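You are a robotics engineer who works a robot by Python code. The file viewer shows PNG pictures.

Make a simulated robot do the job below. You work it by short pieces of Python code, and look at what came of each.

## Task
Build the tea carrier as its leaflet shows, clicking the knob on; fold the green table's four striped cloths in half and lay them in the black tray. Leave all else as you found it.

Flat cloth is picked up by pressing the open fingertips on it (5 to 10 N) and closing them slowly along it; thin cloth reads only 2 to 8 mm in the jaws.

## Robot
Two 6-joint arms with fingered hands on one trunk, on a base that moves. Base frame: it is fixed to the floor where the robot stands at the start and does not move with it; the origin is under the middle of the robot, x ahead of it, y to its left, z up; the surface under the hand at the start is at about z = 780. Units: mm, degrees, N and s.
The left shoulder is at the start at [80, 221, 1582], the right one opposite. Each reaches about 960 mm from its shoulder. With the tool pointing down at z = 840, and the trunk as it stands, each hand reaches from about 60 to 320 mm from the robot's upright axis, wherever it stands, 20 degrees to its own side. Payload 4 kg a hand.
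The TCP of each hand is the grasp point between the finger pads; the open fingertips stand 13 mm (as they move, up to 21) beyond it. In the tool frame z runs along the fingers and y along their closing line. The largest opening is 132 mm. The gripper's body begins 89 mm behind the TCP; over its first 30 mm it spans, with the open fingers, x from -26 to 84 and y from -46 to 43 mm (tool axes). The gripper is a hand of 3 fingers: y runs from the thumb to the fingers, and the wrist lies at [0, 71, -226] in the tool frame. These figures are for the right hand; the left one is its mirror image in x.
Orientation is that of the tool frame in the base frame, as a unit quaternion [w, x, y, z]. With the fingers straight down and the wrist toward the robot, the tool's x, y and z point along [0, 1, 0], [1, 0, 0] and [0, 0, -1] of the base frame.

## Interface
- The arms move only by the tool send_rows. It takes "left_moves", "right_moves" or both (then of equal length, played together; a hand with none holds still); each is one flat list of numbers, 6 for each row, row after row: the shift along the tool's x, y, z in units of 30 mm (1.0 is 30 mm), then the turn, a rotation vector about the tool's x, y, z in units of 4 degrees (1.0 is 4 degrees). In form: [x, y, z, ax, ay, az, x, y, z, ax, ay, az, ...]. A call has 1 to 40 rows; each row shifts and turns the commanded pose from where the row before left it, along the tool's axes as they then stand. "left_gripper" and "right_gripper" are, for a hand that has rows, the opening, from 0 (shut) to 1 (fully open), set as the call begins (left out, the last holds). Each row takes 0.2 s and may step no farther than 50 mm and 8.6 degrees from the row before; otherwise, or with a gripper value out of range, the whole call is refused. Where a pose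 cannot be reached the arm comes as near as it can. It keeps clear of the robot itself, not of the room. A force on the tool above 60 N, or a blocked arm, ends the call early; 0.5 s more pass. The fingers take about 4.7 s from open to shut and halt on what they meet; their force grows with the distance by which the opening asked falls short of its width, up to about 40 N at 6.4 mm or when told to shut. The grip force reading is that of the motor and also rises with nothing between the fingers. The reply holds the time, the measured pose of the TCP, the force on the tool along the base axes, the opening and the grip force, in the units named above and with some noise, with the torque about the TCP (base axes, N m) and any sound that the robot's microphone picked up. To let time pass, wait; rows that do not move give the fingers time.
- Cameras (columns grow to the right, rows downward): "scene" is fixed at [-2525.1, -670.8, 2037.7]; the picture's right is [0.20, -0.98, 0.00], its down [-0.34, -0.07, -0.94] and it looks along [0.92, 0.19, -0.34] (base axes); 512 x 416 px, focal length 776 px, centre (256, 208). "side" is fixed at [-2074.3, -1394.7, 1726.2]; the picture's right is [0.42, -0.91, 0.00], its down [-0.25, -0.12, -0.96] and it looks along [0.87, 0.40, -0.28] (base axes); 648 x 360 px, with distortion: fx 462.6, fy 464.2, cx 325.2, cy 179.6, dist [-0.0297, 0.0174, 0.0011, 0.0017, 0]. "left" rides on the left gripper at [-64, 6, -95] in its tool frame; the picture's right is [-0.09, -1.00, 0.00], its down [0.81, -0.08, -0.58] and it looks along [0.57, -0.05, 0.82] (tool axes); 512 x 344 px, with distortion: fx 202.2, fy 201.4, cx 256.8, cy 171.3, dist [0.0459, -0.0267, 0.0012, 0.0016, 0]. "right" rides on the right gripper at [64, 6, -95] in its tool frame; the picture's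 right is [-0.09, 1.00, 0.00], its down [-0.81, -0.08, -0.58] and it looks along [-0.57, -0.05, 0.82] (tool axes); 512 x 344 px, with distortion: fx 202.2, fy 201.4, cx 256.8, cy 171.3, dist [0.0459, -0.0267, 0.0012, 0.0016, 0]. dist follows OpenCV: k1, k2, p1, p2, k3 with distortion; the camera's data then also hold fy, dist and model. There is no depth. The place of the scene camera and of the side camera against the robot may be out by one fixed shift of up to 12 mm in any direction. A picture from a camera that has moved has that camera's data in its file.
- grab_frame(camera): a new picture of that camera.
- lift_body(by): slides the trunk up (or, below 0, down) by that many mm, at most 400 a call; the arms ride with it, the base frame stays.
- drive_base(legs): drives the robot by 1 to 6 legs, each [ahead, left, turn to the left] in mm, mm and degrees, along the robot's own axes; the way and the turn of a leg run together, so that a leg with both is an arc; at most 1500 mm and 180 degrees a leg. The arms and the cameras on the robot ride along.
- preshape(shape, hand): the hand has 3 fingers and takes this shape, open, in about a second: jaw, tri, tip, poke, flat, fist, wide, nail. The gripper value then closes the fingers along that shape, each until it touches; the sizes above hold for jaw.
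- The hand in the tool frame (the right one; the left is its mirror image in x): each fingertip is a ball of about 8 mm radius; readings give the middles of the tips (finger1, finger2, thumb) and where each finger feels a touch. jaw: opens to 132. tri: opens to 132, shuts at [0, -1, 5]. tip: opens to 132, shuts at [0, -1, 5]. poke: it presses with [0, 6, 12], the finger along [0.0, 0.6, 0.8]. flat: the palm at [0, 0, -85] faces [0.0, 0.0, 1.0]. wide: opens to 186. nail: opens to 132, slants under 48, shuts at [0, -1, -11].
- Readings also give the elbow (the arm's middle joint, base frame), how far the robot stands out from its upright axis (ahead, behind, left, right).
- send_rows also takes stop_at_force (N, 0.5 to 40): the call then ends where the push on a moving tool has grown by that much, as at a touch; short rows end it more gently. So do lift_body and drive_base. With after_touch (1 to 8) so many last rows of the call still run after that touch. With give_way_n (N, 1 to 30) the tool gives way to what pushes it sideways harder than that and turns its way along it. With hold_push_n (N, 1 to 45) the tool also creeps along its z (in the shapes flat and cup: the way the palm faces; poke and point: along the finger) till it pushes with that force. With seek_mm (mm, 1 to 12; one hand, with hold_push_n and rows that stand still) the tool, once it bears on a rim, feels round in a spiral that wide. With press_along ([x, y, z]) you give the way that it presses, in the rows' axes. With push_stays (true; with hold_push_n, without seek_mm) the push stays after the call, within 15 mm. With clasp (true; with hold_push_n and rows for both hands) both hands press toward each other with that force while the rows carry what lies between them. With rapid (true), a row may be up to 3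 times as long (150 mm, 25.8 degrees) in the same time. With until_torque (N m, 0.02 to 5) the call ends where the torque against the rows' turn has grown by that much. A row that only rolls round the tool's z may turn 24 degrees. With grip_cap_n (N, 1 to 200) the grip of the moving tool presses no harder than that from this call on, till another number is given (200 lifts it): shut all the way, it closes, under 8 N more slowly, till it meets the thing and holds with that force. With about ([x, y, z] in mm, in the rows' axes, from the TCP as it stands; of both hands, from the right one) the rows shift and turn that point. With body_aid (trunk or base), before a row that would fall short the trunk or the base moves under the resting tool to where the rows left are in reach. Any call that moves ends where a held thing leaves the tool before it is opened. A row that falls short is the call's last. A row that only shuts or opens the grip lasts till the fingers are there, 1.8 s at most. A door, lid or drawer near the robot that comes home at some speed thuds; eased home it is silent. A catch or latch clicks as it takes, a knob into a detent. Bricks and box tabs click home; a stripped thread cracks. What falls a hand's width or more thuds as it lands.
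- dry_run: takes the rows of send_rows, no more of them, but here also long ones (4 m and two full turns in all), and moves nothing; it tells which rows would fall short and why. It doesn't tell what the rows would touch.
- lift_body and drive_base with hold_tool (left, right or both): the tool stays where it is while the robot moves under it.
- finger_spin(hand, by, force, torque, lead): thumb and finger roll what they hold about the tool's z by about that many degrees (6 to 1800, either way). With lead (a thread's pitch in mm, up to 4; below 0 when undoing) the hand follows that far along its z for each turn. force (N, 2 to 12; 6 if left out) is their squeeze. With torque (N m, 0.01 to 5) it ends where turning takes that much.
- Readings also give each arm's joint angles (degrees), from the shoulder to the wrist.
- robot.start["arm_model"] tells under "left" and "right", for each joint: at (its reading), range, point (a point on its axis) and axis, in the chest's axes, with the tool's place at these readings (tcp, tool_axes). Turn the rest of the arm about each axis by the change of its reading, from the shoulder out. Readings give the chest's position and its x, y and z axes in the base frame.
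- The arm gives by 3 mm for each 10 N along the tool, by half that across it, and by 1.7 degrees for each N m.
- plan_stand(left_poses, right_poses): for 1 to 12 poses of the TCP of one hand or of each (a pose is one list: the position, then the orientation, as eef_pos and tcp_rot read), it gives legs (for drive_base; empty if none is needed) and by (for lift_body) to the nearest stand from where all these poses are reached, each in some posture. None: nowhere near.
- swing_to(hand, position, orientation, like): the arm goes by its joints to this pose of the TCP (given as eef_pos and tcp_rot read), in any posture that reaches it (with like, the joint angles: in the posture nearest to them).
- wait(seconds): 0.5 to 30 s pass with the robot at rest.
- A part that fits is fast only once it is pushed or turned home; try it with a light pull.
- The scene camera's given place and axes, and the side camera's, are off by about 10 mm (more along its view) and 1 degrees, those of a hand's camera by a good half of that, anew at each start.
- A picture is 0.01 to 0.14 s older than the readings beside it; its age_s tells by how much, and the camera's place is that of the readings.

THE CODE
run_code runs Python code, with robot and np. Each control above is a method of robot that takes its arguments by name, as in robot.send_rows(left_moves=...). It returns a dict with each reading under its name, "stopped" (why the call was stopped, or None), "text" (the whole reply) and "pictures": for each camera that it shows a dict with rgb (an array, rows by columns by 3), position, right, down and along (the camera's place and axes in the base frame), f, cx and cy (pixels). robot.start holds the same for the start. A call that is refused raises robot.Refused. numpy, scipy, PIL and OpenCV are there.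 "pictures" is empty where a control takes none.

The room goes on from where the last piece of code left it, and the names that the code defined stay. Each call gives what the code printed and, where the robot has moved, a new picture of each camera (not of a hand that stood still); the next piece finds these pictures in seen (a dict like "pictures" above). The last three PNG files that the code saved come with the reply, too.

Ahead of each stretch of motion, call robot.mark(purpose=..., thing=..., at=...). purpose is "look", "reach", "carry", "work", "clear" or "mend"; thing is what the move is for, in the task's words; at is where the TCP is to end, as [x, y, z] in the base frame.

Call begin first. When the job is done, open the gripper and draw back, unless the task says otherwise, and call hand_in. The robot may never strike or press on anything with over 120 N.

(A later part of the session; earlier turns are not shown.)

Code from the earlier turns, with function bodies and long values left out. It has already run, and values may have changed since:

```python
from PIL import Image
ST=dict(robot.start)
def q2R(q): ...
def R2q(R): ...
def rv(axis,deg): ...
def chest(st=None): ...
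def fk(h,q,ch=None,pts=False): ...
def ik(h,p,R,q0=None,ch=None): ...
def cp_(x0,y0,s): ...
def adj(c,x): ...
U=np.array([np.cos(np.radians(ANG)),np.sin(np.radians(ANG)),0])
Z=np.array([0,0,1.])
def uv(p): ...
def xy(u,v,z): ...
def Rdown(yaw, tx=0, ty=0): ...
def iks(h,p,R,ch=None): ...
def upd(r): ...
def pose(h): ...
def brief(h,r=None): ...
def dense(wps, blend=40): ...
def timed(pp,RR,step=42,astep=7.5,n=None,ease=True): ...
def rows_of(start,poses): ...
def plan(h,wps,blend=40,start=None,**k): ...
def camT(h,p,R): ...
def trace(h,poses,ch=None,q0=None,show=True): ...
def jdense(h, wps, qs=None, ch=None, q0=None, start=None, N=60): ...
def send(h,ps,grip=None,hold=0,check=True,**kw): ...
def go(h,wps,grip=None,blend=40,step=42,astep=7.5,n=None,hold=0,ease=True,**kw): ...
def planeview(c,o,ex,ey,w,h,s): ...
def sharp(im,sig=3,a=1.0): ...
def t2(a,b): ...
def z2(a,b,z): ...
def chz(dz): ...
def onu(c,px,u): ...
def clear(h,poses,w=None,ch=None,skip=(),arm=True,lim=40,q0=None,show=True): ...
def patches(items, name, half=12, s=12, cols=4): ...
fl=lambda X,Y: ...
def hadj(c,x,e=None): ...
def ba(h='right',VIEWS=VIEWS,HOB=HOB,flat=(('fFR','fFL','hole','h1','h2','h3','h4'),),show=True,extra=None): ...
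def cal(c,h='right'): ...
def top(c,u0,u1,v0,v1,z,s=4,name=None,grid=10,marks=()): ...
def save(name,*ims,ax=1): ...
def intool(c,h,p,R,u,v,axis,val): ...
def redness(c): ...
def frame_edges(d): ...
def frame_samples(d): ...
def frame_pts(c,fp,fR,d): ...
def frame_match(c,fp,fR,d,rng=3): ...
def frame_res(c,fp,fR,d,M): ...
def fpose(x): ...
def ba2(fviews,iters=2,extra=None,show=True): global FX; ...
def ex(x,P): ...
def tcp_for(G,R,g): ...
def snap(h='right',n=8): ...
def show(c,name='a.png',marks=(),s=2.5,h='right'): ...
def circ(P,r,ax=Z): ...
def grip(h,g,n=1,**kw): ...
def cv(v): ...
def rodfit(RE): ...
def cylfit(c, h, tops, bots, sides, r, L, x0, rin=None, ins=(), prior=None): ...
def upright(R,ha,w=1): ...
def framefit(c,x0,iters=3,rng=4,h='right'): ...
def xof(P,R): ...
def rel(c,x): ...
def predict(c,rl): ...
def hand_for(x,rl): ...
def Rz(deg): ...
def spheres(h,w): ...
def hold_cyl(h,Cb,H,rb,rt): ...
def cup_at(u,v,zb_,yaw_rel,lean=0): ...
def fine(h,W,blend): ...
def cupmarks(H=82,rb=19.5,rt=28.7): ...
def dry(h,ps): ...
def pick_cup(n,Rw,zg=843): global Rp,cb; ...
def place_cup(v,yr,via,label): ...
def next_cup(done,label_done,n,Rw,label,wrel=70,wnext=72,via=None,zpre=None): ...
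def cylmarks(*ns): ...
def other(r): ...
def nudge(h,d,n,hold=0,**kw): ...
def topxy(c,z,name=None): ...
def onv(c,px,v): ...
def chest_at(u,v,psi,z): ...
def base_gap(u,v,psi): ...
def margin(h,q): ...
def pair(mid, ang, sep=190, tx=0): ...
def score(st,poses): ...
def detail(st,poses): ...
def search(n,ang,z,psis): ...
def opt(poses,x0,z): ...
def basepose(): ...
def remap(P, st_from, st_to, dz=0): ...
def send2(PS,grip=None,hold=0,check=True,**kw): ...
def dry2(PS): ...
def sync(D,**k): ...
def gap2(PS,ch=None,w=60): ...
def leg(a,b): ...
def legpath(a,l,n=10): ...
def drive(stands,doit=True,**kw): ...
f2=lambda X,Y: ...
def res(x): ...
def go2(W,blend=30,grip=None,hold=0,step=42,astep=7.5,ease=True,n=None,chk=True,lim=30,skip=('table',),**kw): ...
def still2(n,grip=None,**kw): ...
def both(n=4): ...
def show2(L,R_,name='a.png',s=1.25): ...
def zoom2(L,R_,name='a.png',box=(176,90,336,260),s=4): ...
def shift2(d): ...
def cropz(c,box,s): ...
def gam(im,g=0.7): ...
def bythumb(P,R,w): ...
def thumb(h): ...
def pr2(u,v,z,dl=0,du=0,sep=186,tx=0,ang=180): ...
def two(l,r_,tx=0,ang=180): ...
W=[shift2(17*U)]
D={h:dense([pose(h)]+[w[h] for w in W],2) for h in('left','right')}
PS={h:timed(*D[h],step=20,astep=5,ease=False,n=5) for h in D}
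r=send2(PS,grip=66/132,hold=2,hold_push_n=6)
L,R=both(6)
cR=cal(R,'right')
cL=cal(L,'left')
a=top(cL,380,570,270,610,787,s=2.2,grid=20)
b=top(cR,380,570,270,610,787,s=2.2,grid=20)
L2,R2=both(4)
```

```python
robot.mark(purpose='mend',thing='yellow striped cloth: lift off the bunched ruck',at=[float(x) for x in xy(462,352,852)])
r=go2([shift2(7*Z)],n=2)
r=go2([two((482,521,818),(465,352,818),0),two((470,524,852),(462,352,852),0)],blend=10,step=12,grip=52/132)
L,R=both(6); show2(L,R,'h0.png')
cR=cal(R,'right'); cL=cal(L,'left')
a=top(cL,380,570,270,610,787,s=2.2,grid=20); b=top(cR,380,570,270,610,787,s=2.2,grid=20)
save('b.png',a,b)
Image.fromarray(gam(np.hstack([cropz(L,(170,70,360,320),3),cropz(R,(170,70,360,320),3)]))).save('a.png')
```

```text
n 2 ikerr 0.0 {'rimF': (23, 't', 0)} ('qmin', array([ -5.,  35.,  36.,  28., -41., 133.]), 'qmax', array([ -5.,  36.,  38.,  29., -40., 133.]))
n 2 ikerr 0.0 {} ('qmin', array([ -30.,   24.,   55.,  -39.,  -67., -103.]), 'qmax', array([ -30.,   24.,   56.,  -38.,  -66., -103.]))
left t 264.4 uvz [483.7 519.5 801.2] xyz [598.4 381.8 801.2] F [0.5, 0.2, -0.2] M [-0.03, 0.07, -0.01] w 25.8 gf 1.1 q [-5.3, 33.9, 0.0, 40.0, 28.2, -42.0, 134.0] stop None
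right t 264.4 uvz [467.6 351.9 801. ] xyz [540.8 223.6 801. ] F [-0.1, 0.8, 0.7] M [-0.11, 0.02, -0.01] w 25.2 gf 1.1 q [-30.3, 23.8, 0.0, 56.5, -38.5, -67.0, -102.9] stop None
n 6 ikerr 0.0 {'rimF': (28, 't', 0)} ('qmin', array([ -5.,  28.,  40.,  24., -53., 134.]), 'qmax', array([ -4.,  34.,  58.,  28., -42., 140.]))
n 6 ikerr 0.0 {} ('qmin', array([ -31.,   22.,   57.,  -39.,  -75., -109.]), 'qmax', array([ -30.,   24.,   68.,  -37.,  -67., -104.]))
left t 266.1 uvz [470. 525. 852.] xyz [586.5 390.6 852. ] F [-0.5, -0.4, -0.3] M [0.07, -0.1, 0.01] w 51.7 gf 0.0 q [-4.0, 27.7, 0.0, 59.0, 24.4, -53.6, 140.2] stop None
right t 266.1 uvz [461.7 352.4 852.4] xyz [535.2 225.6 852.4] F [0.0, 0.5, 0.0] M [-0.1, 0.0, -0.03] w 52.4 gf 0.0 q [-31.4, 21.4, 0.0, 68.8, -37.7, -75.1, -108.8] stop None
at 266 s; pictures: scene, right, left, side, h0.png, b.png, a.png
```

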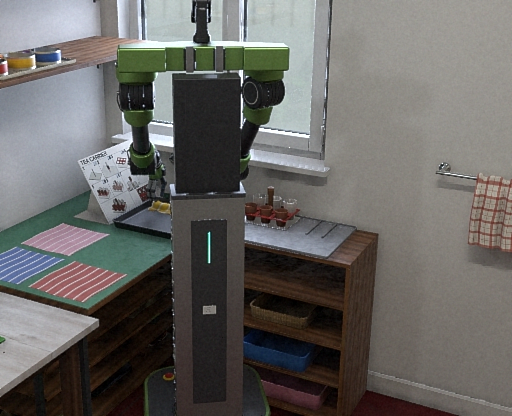

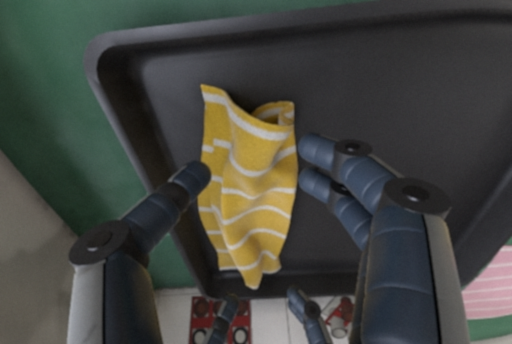

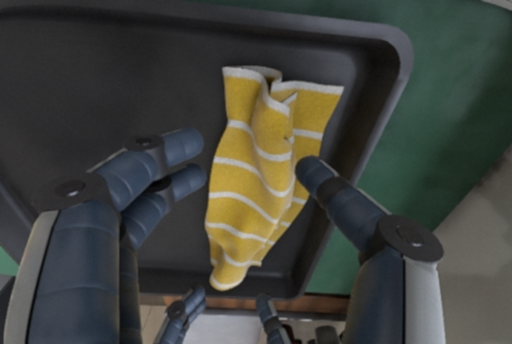

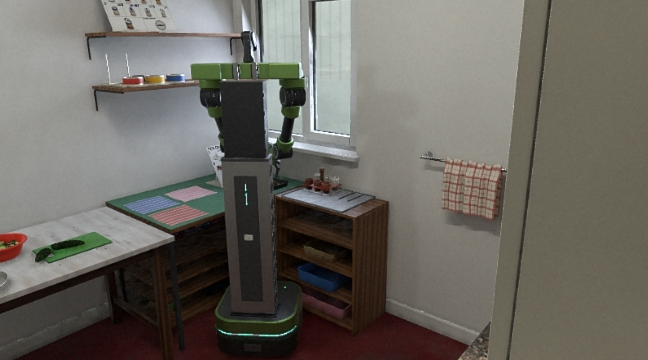

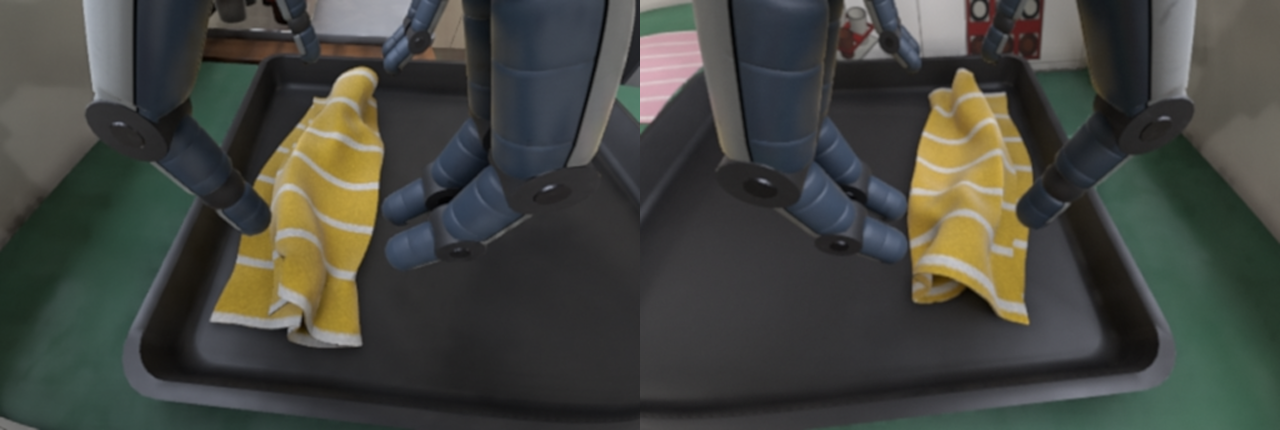

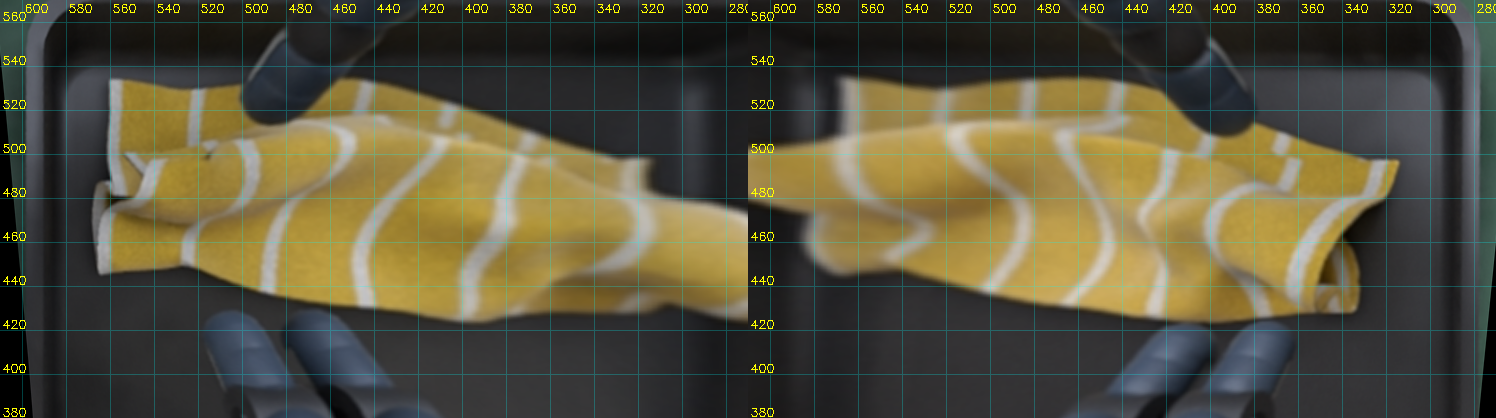

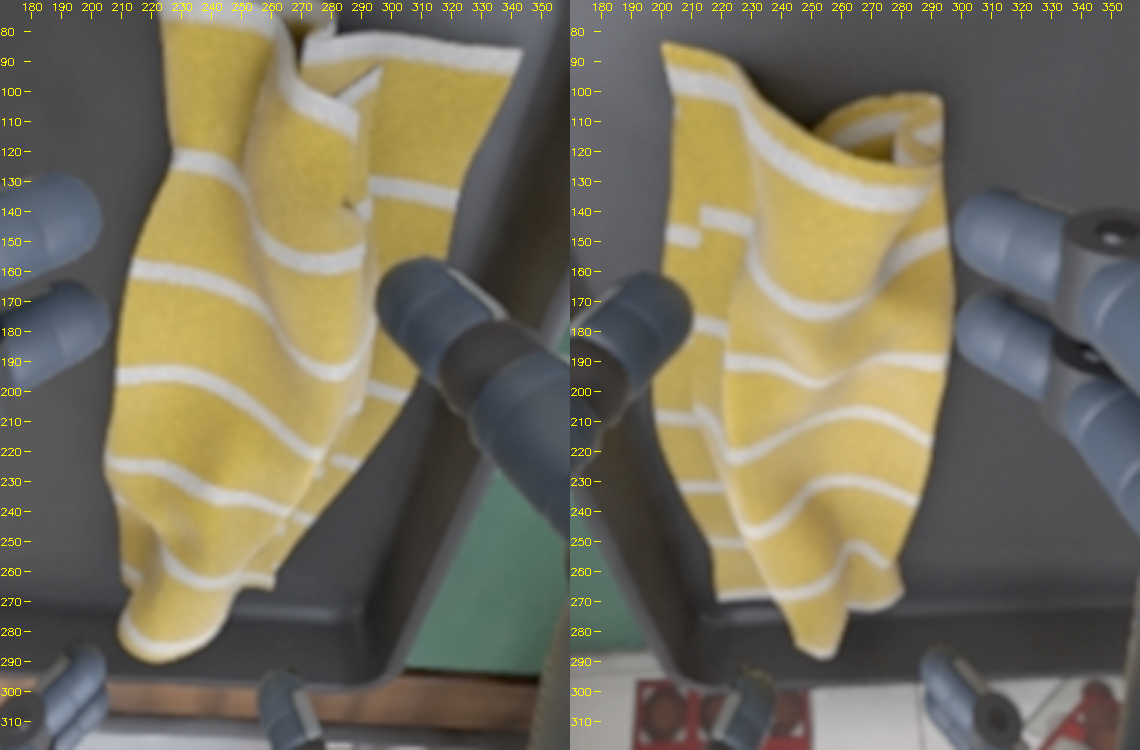

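```python
def byfing(P,R,w): return (P-R@np.array([0,w/2+7.5,5.]),R)
Rt=Rdown(180,24)
def tf(l,r_,R_=None): 
    R_=Rt if R_ is None else R_
    return {'left':byfing(xy(*l),R_,52),'right':byfing(xy(*r_),R_,52)}
W=[tf((440,538,822),(415,366,822)),tf((446,538,805),(420,366,803)),tf((458,538,799),(440,366,799))]
print([uv(w['left'][0]) for w in W])
robot.mark(purpose='mend',thing='yellow striped cloth: draw the fold back to flatten it',at=[float(x) for x in tf((416,538,795),(398,366,795))['right'][0]])
r=go2(W,blend=8,step=14,astep=6)
r=still2(5,hold_push_n=4)
L,R=both(4); show2(L,R,'h0.png')
```

```text
[array([468.6, 538. , 840.2]), array([474.6, 538. , 823.2]), array([486.6, 538. , 817.2])]
n 8 ikerr 0.0 {'leaf2': (29, 'cam', 7), 'rimF': (23, 'ttip', 7)} ('qmin', array([ -3.,  18.,  53.,  27., -51., 101.]), 'qmax', array([  2.,  27.,  64.,  66., -36., 138.]))
n 8 ikerr 0.0 {} ('qmin', array([ -42.,   20.,   51.,  -67.,  -74., -106.]), 'qmax', array([-33.,  23.,  68., -41., -70., -82.]))
left t 268.3 uvz [486.6 537.8 817.6] xyz [605.7 398.8 817.6] F [-0.5, -0.8, -0.3] M [0.11, -0.11, 0.1] w 51.7 gf 0.1 q [1.5, 21.9, 0.0, 53.8, 65.8, -36.2, 101.2] stop None
right t 268.3 uvz [468.1 365.4 816.5] xyz [544.7 236.6 816.5] F [-0.8, 1.3, 0.3] M [-0.19, -0.04, -0.1] w 52.4 gf 0.1 q [-40.2, 22.7, 0.0, 52.3, -67.3, -70.4, -82.0] stop None
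left t 269.8 uvz [488.7 537.8 812.4] xyz [607.8 398.3 812.4] F [-1.1, -1.2, 3.3] M [0.21, 0.04, 0.13] w 51.7 gf 0.1 q [1.3, 22.8, 0.0, 51.3, 67.5, -35.4, 99.0] stop None
right t 269.8 uvz [470.7 365.9 812.3] xyz [547.3 236.4 812.3] F [-1.1, 0.8, 2.2] M [-0.1, 0.04, -0.06] w 52.4 gf 0.1 q [-39.9, 23.4, 0.0, 50.3, -67.8, -69.6, -80.9] stop None
[]
at 270 s; pictures: scene, right, left, side, h0.png
```

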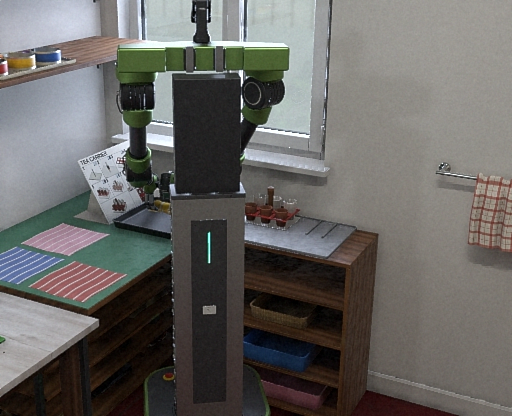

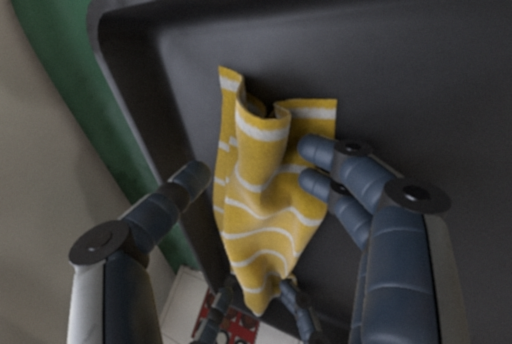

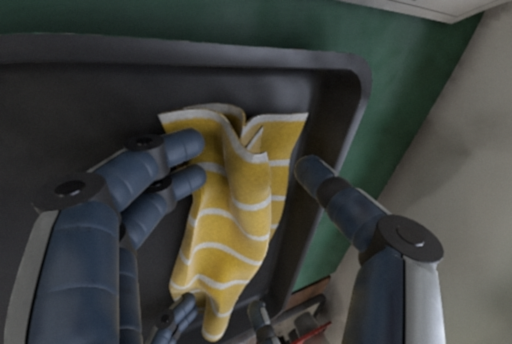

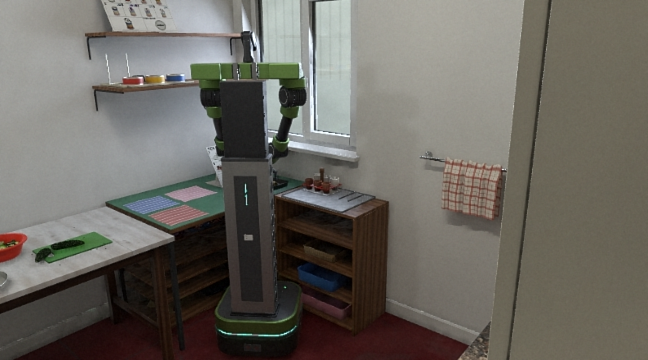

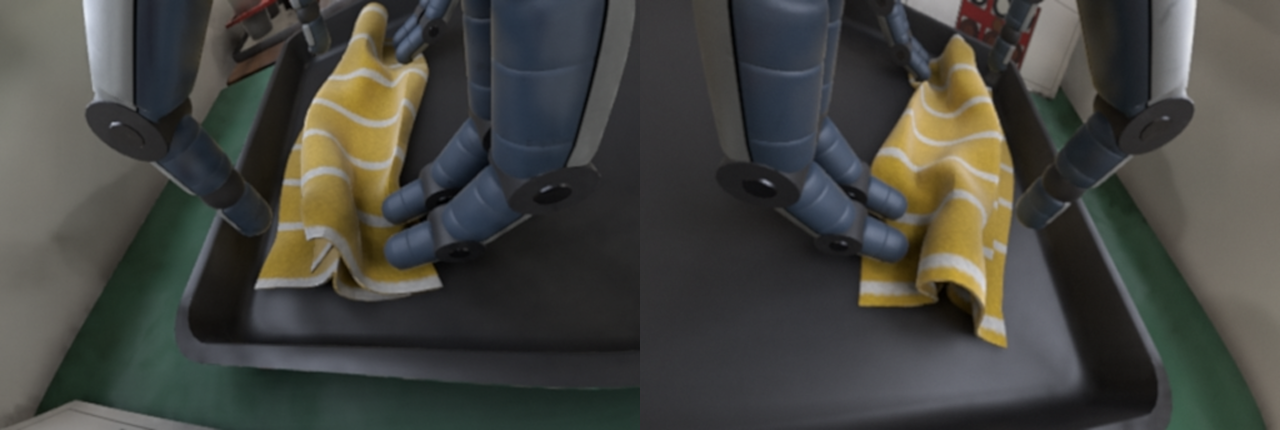

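```python
r=go2([shift2(-45*U)],n=7,hold_push_n=4)
L,R=both(6); show2(L,R,'h0.png')
cR=cal(R,'right'); cL=cal(L,'left')
a=top(cL,360,570,270,610,787,s=2.2,grid=20); b=top(cR,360,570,270,610,787,s=2.2,grid=20)
save('b.png',a,b)
Image.fromarray(gam(np.hstack([cropz(L,(150,70,350,344),3),cropz(R,(160,50,360,324),3)]))).save('a.png')
```

```text
n 7 ikerr 0.0 {'leaf2': (27, 'cam', 6), 'rimF': (23, 'ttip', 0)} ('qmin', array([  1.,  16.,  51.,  64., -39.,  99.]), 'qmax', array([  4.,  23.,  61.,  67., -35., 102.]))
n 7 ikerr 0.0 {} ('qmin', array([-45.,  22.,  50., -68., -74., -81.]), 'qmax', array([-40.,  24.,  53., -67., -70., -80.]))
left t 271.9 uvz [451.  538.9 810.6] xyz [571.6 408.8 810.6] F [2.8, -1.7, 14.4] M [0.17, 0.15, 0.04] w 49.6 gf 0.0 q [4.2, 17.2, 0.0, 59.1, 65.5, -38.7, 100.5] stop None
right t 271.9 uvz [431.  367.1 810.3] xyz [509.2 247.5 810.3] F [3.4, -0.3, 15.8] M [-0.02, 0.36, -0.07] w 51.3 gf 0.0 q [-44.3, 22.2, 0.0, 51.8, -66.9, -73.5, -79.3] stop None
at 272 s; pictures: scene, right, left, side, h0.png, b.png, a.png
```

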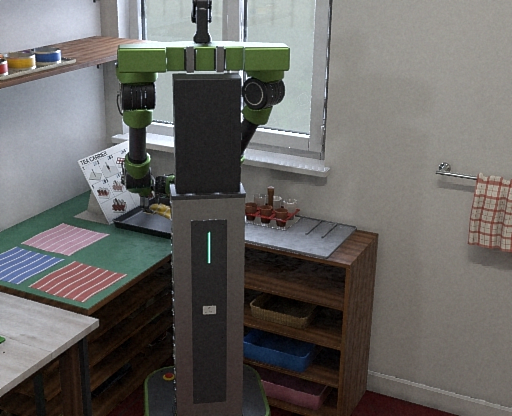

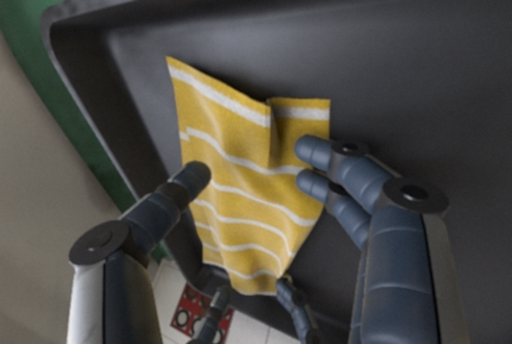

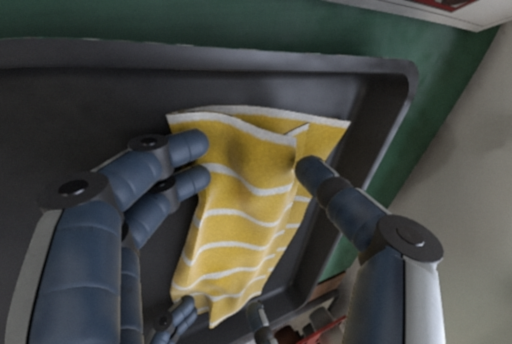

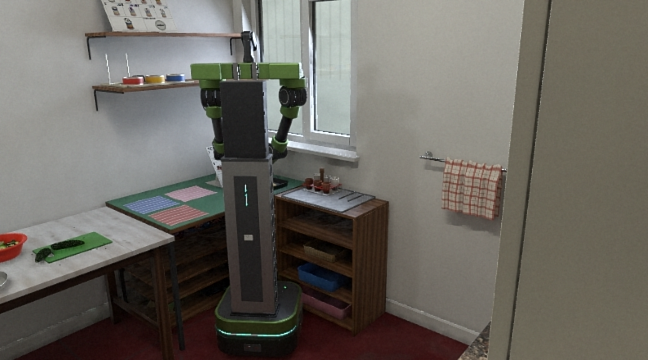

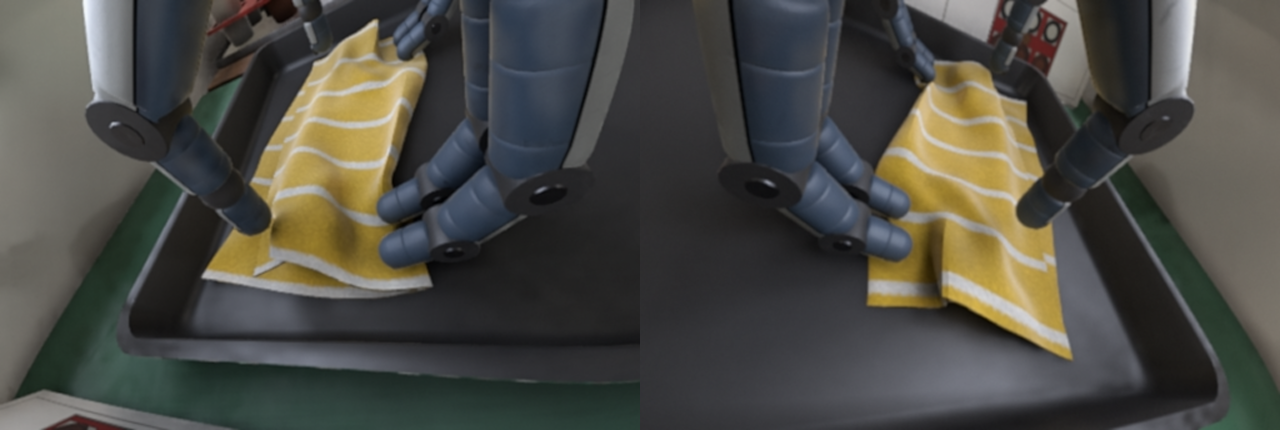

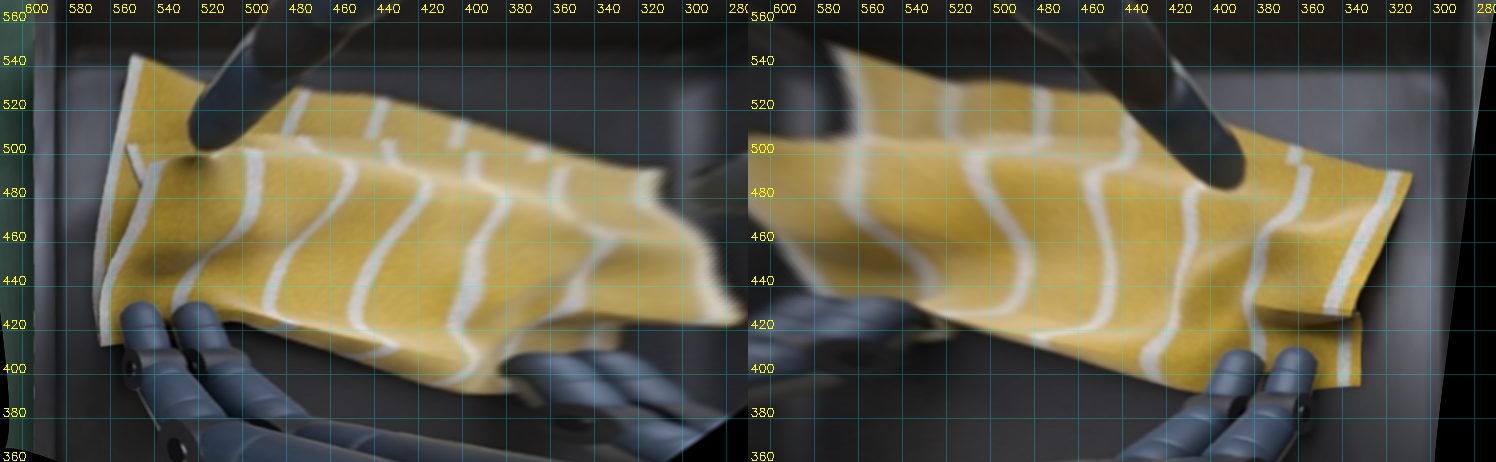

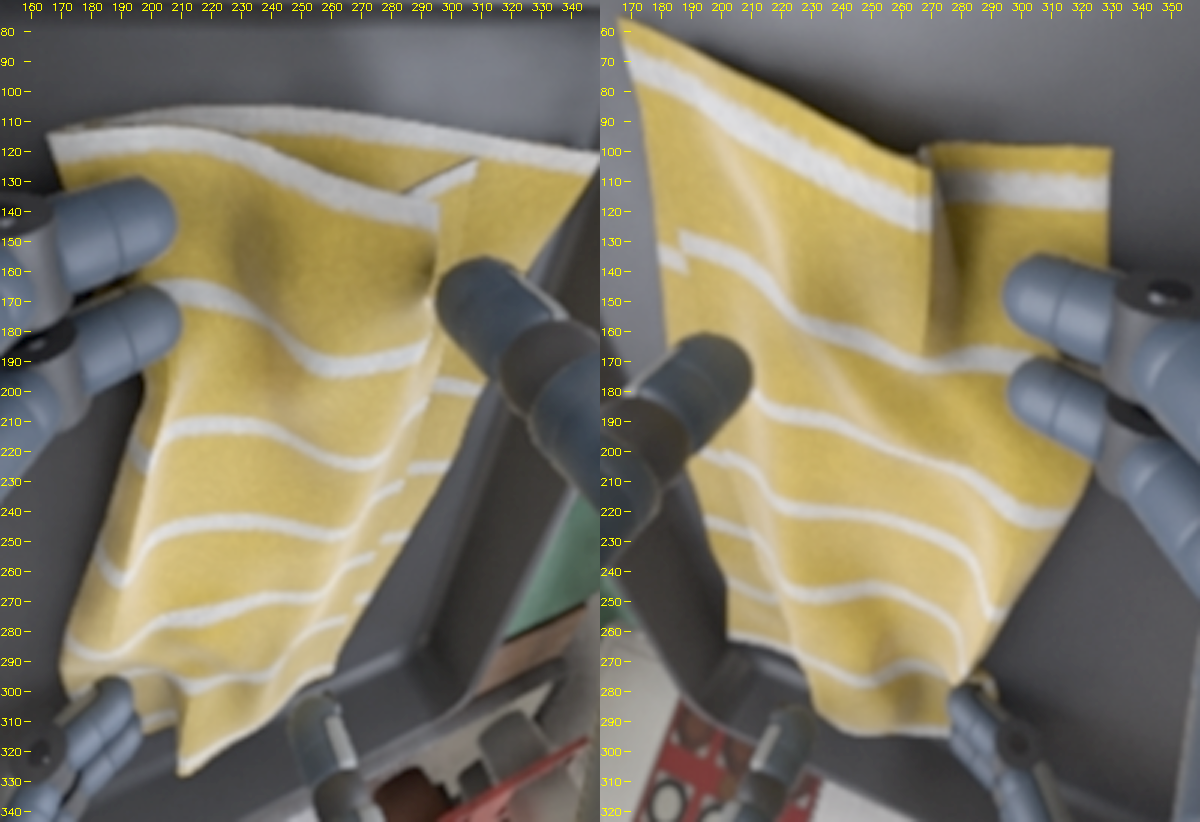

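```python
robot.mark(purpose='mend',thing='yellow striped cloth: pinch the fold to hang the pleats out',at=[float(x) for x in xy(427.5,358,800)])
pl,Rl=pose('left'); pr,Rr=pose('right')
r=go2([shift2(9*Z)],n=2)
W=[two((454,536,818),(429,361,818),8,175),two((453.5,535,803),(427.5,358,803),-0.8,174)]
r=go2(W,blend=6,step=10,astep=5,grip=30/132)
r=still2(5,hold_push_n=7)
L,R=both(4); show2(L,R,'h0.png')
```

```text
n 2 ikerr 0.0 {'leaf2': (28, 'cam', 0), 'rimL': (29, 'f', 0)} ('qmin', array([  4.,  17.,  60.,  64., -39., 102.]), 'qmax', array([  4.,  17.,  60.,  64., -39., 103.]))
n 2 ikerr 0.0 {} ('qmin', array([-44.,  22.,  53., -66., -74., -81.]), 'qmax', array([-44.,  22.,  54., -66., -74., -80.]))
left t 273.0 uvz [449.  538.7 815.8] xyz [569.6 409.1 815.8] F [0.8, -0.7, 7.0] M [0.23, 0.05, 0.06] w 57.5 gf 0.2 q [4.2, 16.4, 0.0, 61.5, 63.6, -39.5, 102.8] stop None
right t 273.0 uvz [429.8 366.7 815.4] xyz [507.9 247.4 815.4] F [1.2, 1.3, 6.8] M [-0.15, 0.18, -0.13] w 58.1 gf 0.1 q [-44.4, 21.4, 0.0, 54.1, -66.4, -74.3, -80.8] stop None
n 7 ikerr 0.0 {'leaf2': (28, 'cam', 0), 'rimL': (29, 'f', 0)} ('qmin', array([ -2.,  18.,  44.,  32., -48., 106.]), 'qmax', array([  4.,  31.,  60.,  60., -40., 125.]))
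n 7 ikerr 0.0 {} ('qmin', array([-43.,  22.,  55., -64., -75., -95.]), 'qmax', array([-35.,  24.,  59., -40., -73., -82.]))
left t 274.7 uvz [452.9 534.5 809.3] xyz [572.3 404.1 809.3] F [0.1, -0.1, -0.3] M [0.03, 0.0, 0.02] w 27.9 gf 0.1 q [-0.2, 25.5, 0.0, 53.9, 37.6, -48.2, 122.4] stop stopped in row 5 (left hand): the held thing left the tool; the commanded pose is now the measured one
right t 274.7 uvz [428.7 358.9 809.5] xyz [504.9 240.1 809.5] F [-0.5, 1.2, 0.5] M [-0.17, -0.02, -0.01] w 28.9 gf 0.0 q [-37.6, 22.5, 0.0, 58.5, -46.2, -75.4, -91.9] stop stopped in row 5 (left hand): the held thing left the tool; the commanded pose is now the measured one
left t 276.4 uvz [454.5 534.7 801.3] xyz [573.9 403.9 801.3] F [-1.4, 0.1, 8.5] M [0.07, 0.2, 0.02] w 29.6 gf 0.1 q [-0.4, 26.9, 0.0, 50.1, 38.7, -46.1, 120.6] stop None
right t 276.4 uvz [429.7 359.5 801.1] xyz [506.  240.5 801.1] F [-0.9, 0.1, 7.2] M [-0.04, 0.25, -0.01] w 29.9 gf 0.0 q [-37.3, 23.5, 0.0, 55.4, -46.4, -73.6, -90.5] stop None
[]
at 277 s; pictures: scene, right, left, side, h0.png
```

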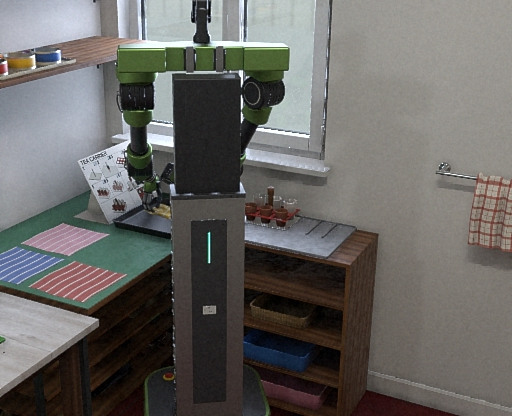

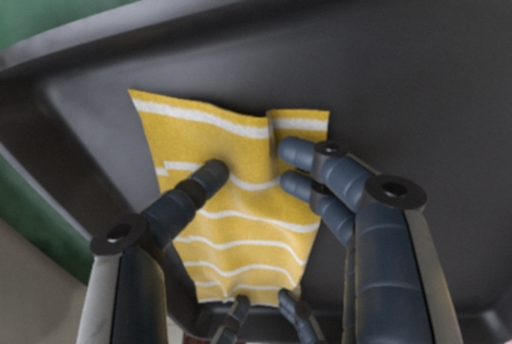

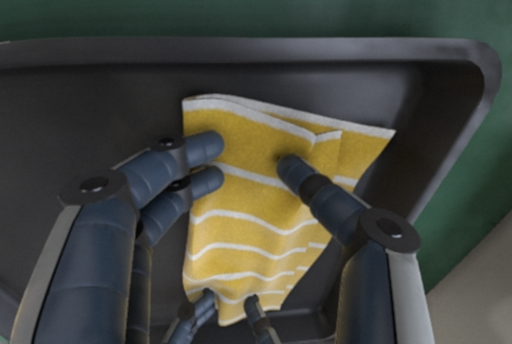

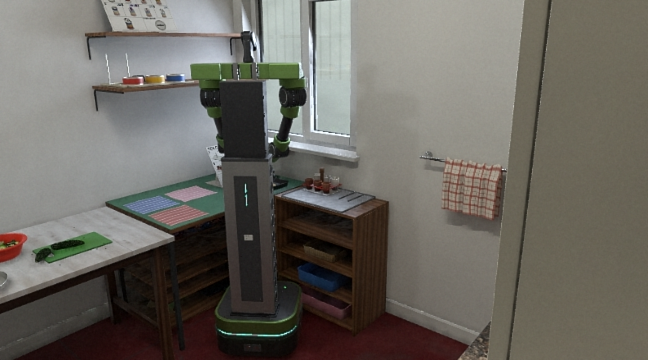

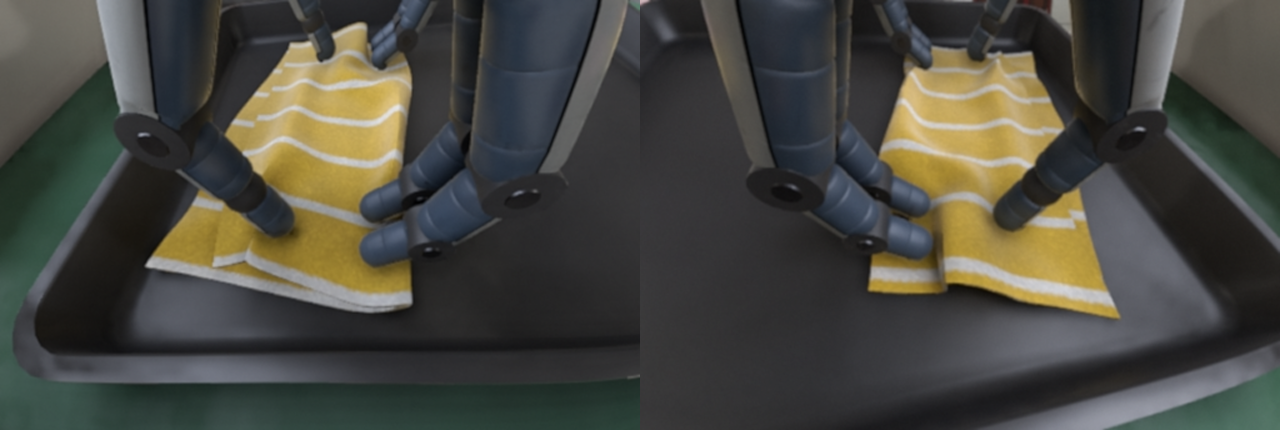

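```python
def tilt(h):
    R_=pose(h)[1]; return round(float(np.degrees(np.arcsin(-R_[2,1]))),2), round(float(np.degrees(np.arcsin(R_[2,0]))),2)
print(tilt('left'),tilt('right'),'ref',-np.degrees(np.arcsin(Rdown(180,5)[2,1])))
W={}
for h in('left','right'):
    p,R_=pose(h); F=p+R_@np.array([0,22.5,5.]); W[h]=byfing(F+0.5*Z,Rdown(174,-0.5),30)
r=go2([W],n=3)
r=still2(4,hold_push_n=7)
print(tilt('left'),tilt('right'))
L,R=both(4); show2(L,R,'h0.png')
```

```text
(5.16, -0.14) (5.28, 0.06) ref 5.0
n 3 ikerr 0.0 {'leaf2': (30, 'cam', 0), 'rimL': (30, 'f', 0)} ('qmin', array([ -2.,  29.,  43.,  33., -47., 122.]), 'qmax', array([ -1.,  32.,  47.,  37., -46., 124.]))
n 3 ikerr 0.0 {} ('qmin', array([-36.,  24.,  55., -44., -73., -94.]), 'qmax', array([-34.,  25.,  55., -40., -72., -92.]))
left t 278.0 uvz [456.3 534.8 800. ] xyz [575.7 403.5 800. ] F [0.4, -0.6, 7.0] M [0.04, 0.01, 0.03] w 29.6 gf 0.0 q [-1.7, 30.7, 0.0, 44.9, 33.3, -47.7, 124.2] stop None
right t 278.0 uvz [430.8 359.  799.5] xyz [507.  239.7 799.5] F [1.6, 0.7, 7.3] M [-0.16, 0.23, 0.01] w 29.6 gf 0.1 q [-34.8, 24.0, 0.0, 55.7, -40.2, -73.2, -94.0] stop None
left t 279.7 uvz [455.8 534.9 799.9] xyz [575.2 403.7 799.9] F [-0.8, 0.0, 7.4] M [0.01, -0.01, 0.02] w 30.9 gf 0.0 q [-1.7, 30.6, 0.0, 45.0, 33.4, -47.7, 124.1] stop None
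right t 279.7 uvz [430.5 359.  799.6] xyz [506.7 239.8 799.6] F [1.3, 0.9, 7.3] M [-0.16, 0.27, 0.0] w 30.6 gf 0.0 q [-34.8, 24.0, 0.0, 55.7, -40.2, -73.2, -94.0] stop None
[]
(-0.07, 0.09) (-0.51, -0.07)
at 280 s; pictures: scene, right, left, side, h0.png
```

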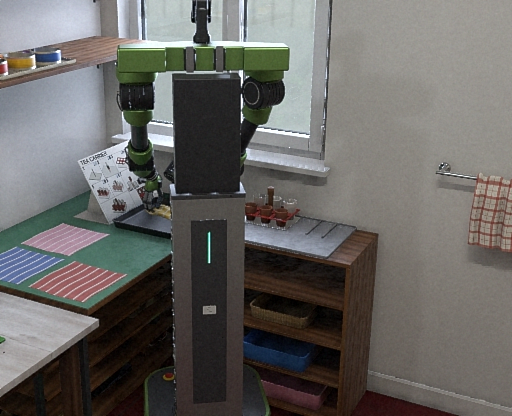

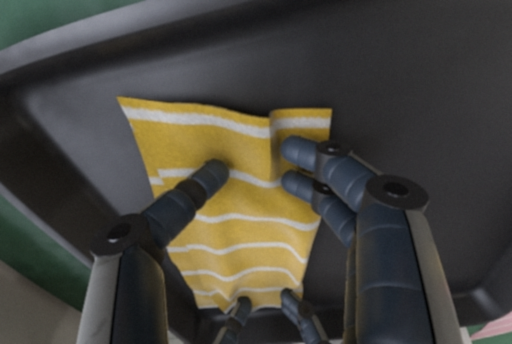

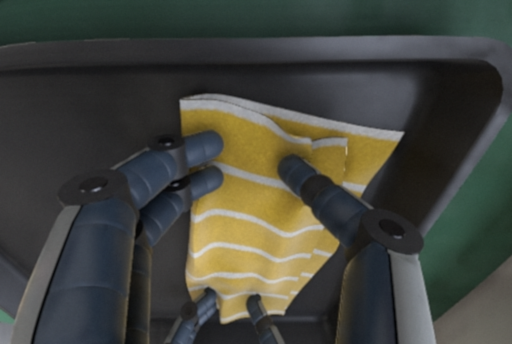

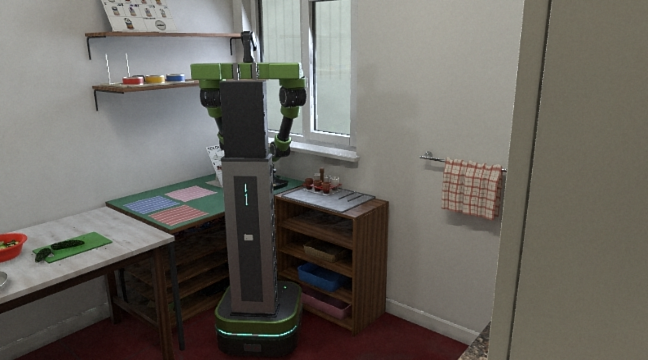

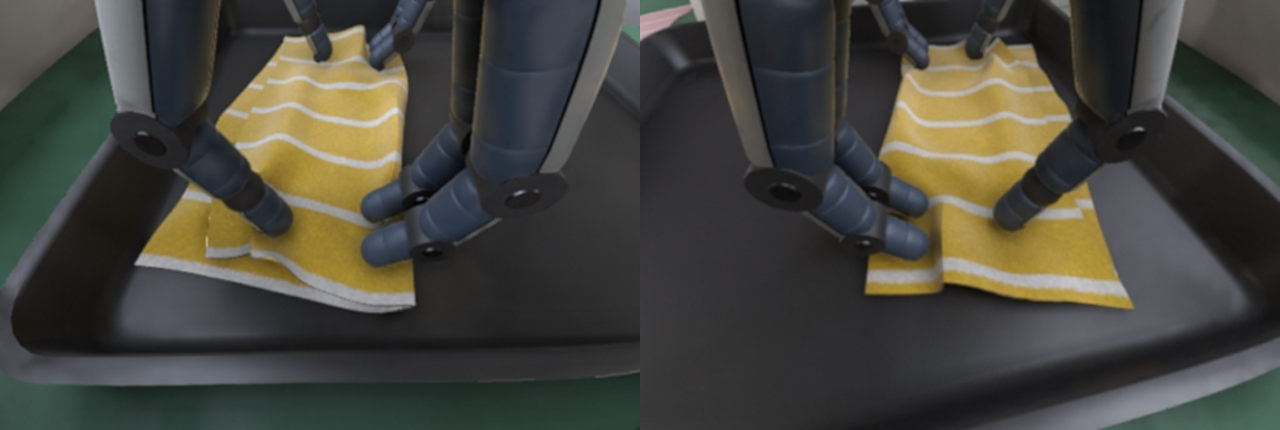

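```python
cR=cal(R,'right'); cL=cal(L,'left')
a=top(cL,360,570,270,610,787,s=2.2,grid=20); b=top(cR,360,570,270,610,787,s=2.2,grid=20)
save('b.png',a,b)
def pinch2(n=8,f=7):
    r=still2(n,grip=0,hold_push_n=f,grip_cap_n=25); print(r['stopped'])
    for k in range(2):
        hs=[h for h in('left','right') if ST[h+'_gripper_force']<15]
        if not hs: break
        a={}
        for h in hs: a[h+'_moves']=[0.]*24; a[h+'_gripper']=0
        r=upd(robot.send_rows(**a,hold_push_n=f,grip_cap_n=25)); [brief(h) for h in hs]
pinch2()
L,R=both(4); show2(L,R,'h0.png')
```

```text
left t 283.4 uvz [455.9 534.1 799.7] xyz [575.1 402.9 799.7] F [1.5, -0.4, 6.6] M [0.06, 0.08, -0.01] w 2.0 gf 25.0 q [-1.7, 30.5, 0.0, 45.1, 33.4, -47.7, 124.1] stop None
right t 283.4 uvz [430.1 359.9 800.2] xyz [506.5 240.7 800.2] F [-0.8, 1.0, 7.6] M [-0.08, 0.08, 0.02] w 0.0 gf 24.9 q [-34.9, 24.0, 0.0, 55.9, -40.3, -73.2, -93.9] stop None
[]
None
at 283 s; pictures: scene, right, left, side, b.png, h0.png
```

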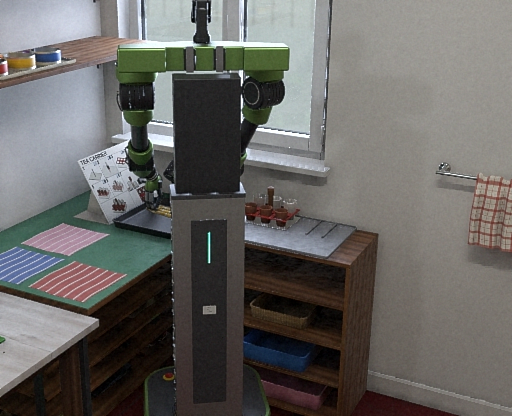

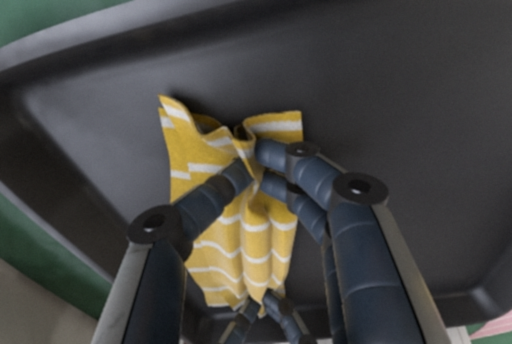

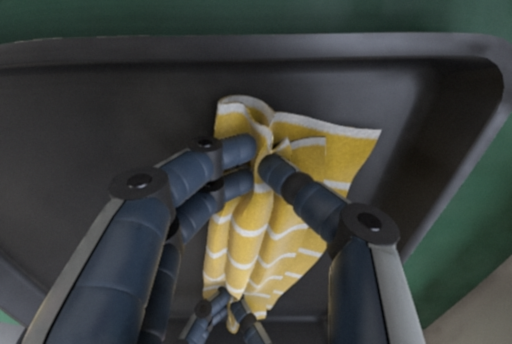

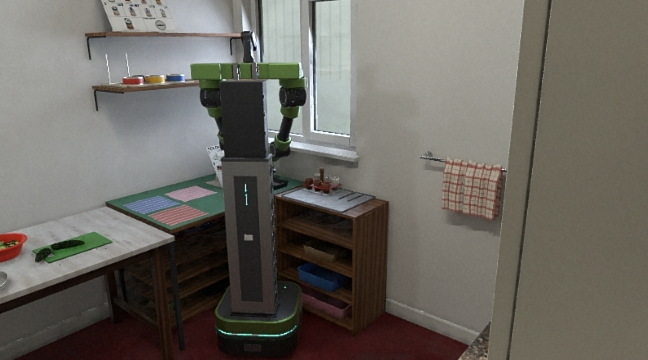

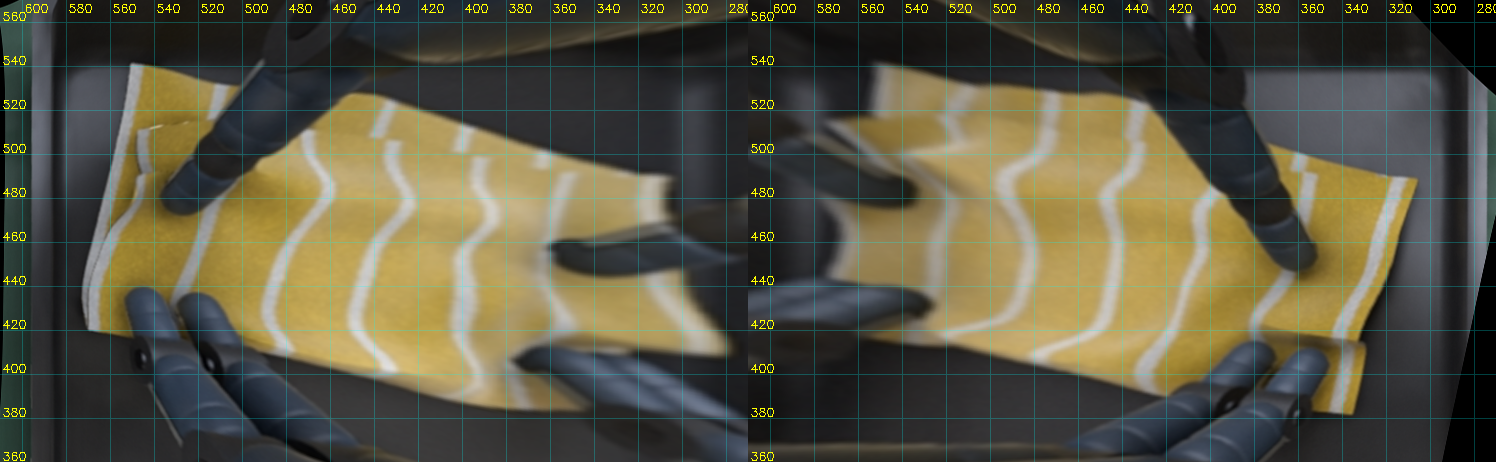

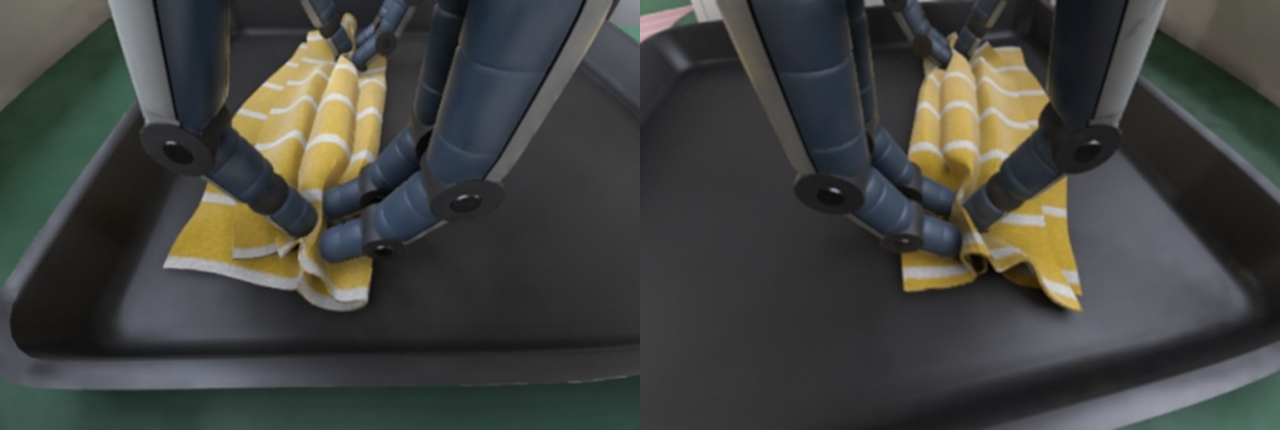

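```python
W=[two((462,534,835),(440,358,835),-0.5,175),two((505,531,892),(505,350,892),3,180)]
robot.mark(purpose='mend',thing='yellow striped cloth: hang the pleats out',at=[float(x) for x in W[-1]['right'][0]])
r=go2(W,blend=25,step=18)
L,R=both(6); show2(L,R,'h0.png')
Image.fromarray(gam(np.hstack([cropz(L,(190,50,320,344),3),cropz(R,(190,50,320,344),3)]))).save('a.png')
```

```text
n 9 ikerr 0.0 {} ('qmin', array([ -5.,  30.,  45.,  25., -53., 125.]), 'qmax', array([ -2.,  32.,  57.,  33., -48., 141.]))
n 9 ikerr 0.0 {} ('qmin', array([ -34.,   23.,   57.,  -40.,  -76., -114.]), 'qmax', array([-28.,  24.,  71., -39., -74., -95.]))
left t 285.9 uvz [503.6 529.3 887.6] xyz [620.1 386.3 887.6] F [-0.8, -3.7, 0.2] M [0.02, 0.0, -0.04] w 2.0 gf 25.2 q [-4.8, 31.3, 0.0, 58.5, 25.2, -54.1, 141.2] stop None
right t 285.9 uvz [505.6 350.2 890. ] xyz [577.2 212.4 890. ] F [0.9, 4.3, 0.0] M [-0.13, 0.04, -0.01] w 0.0 gf 25.1 q [-28.1, 23.1, 0.0, 71.8, -39.0, -75.8, -114.0] stop None
at 286 s; pictures: scene, right, left, side, h0.png, a.png
```

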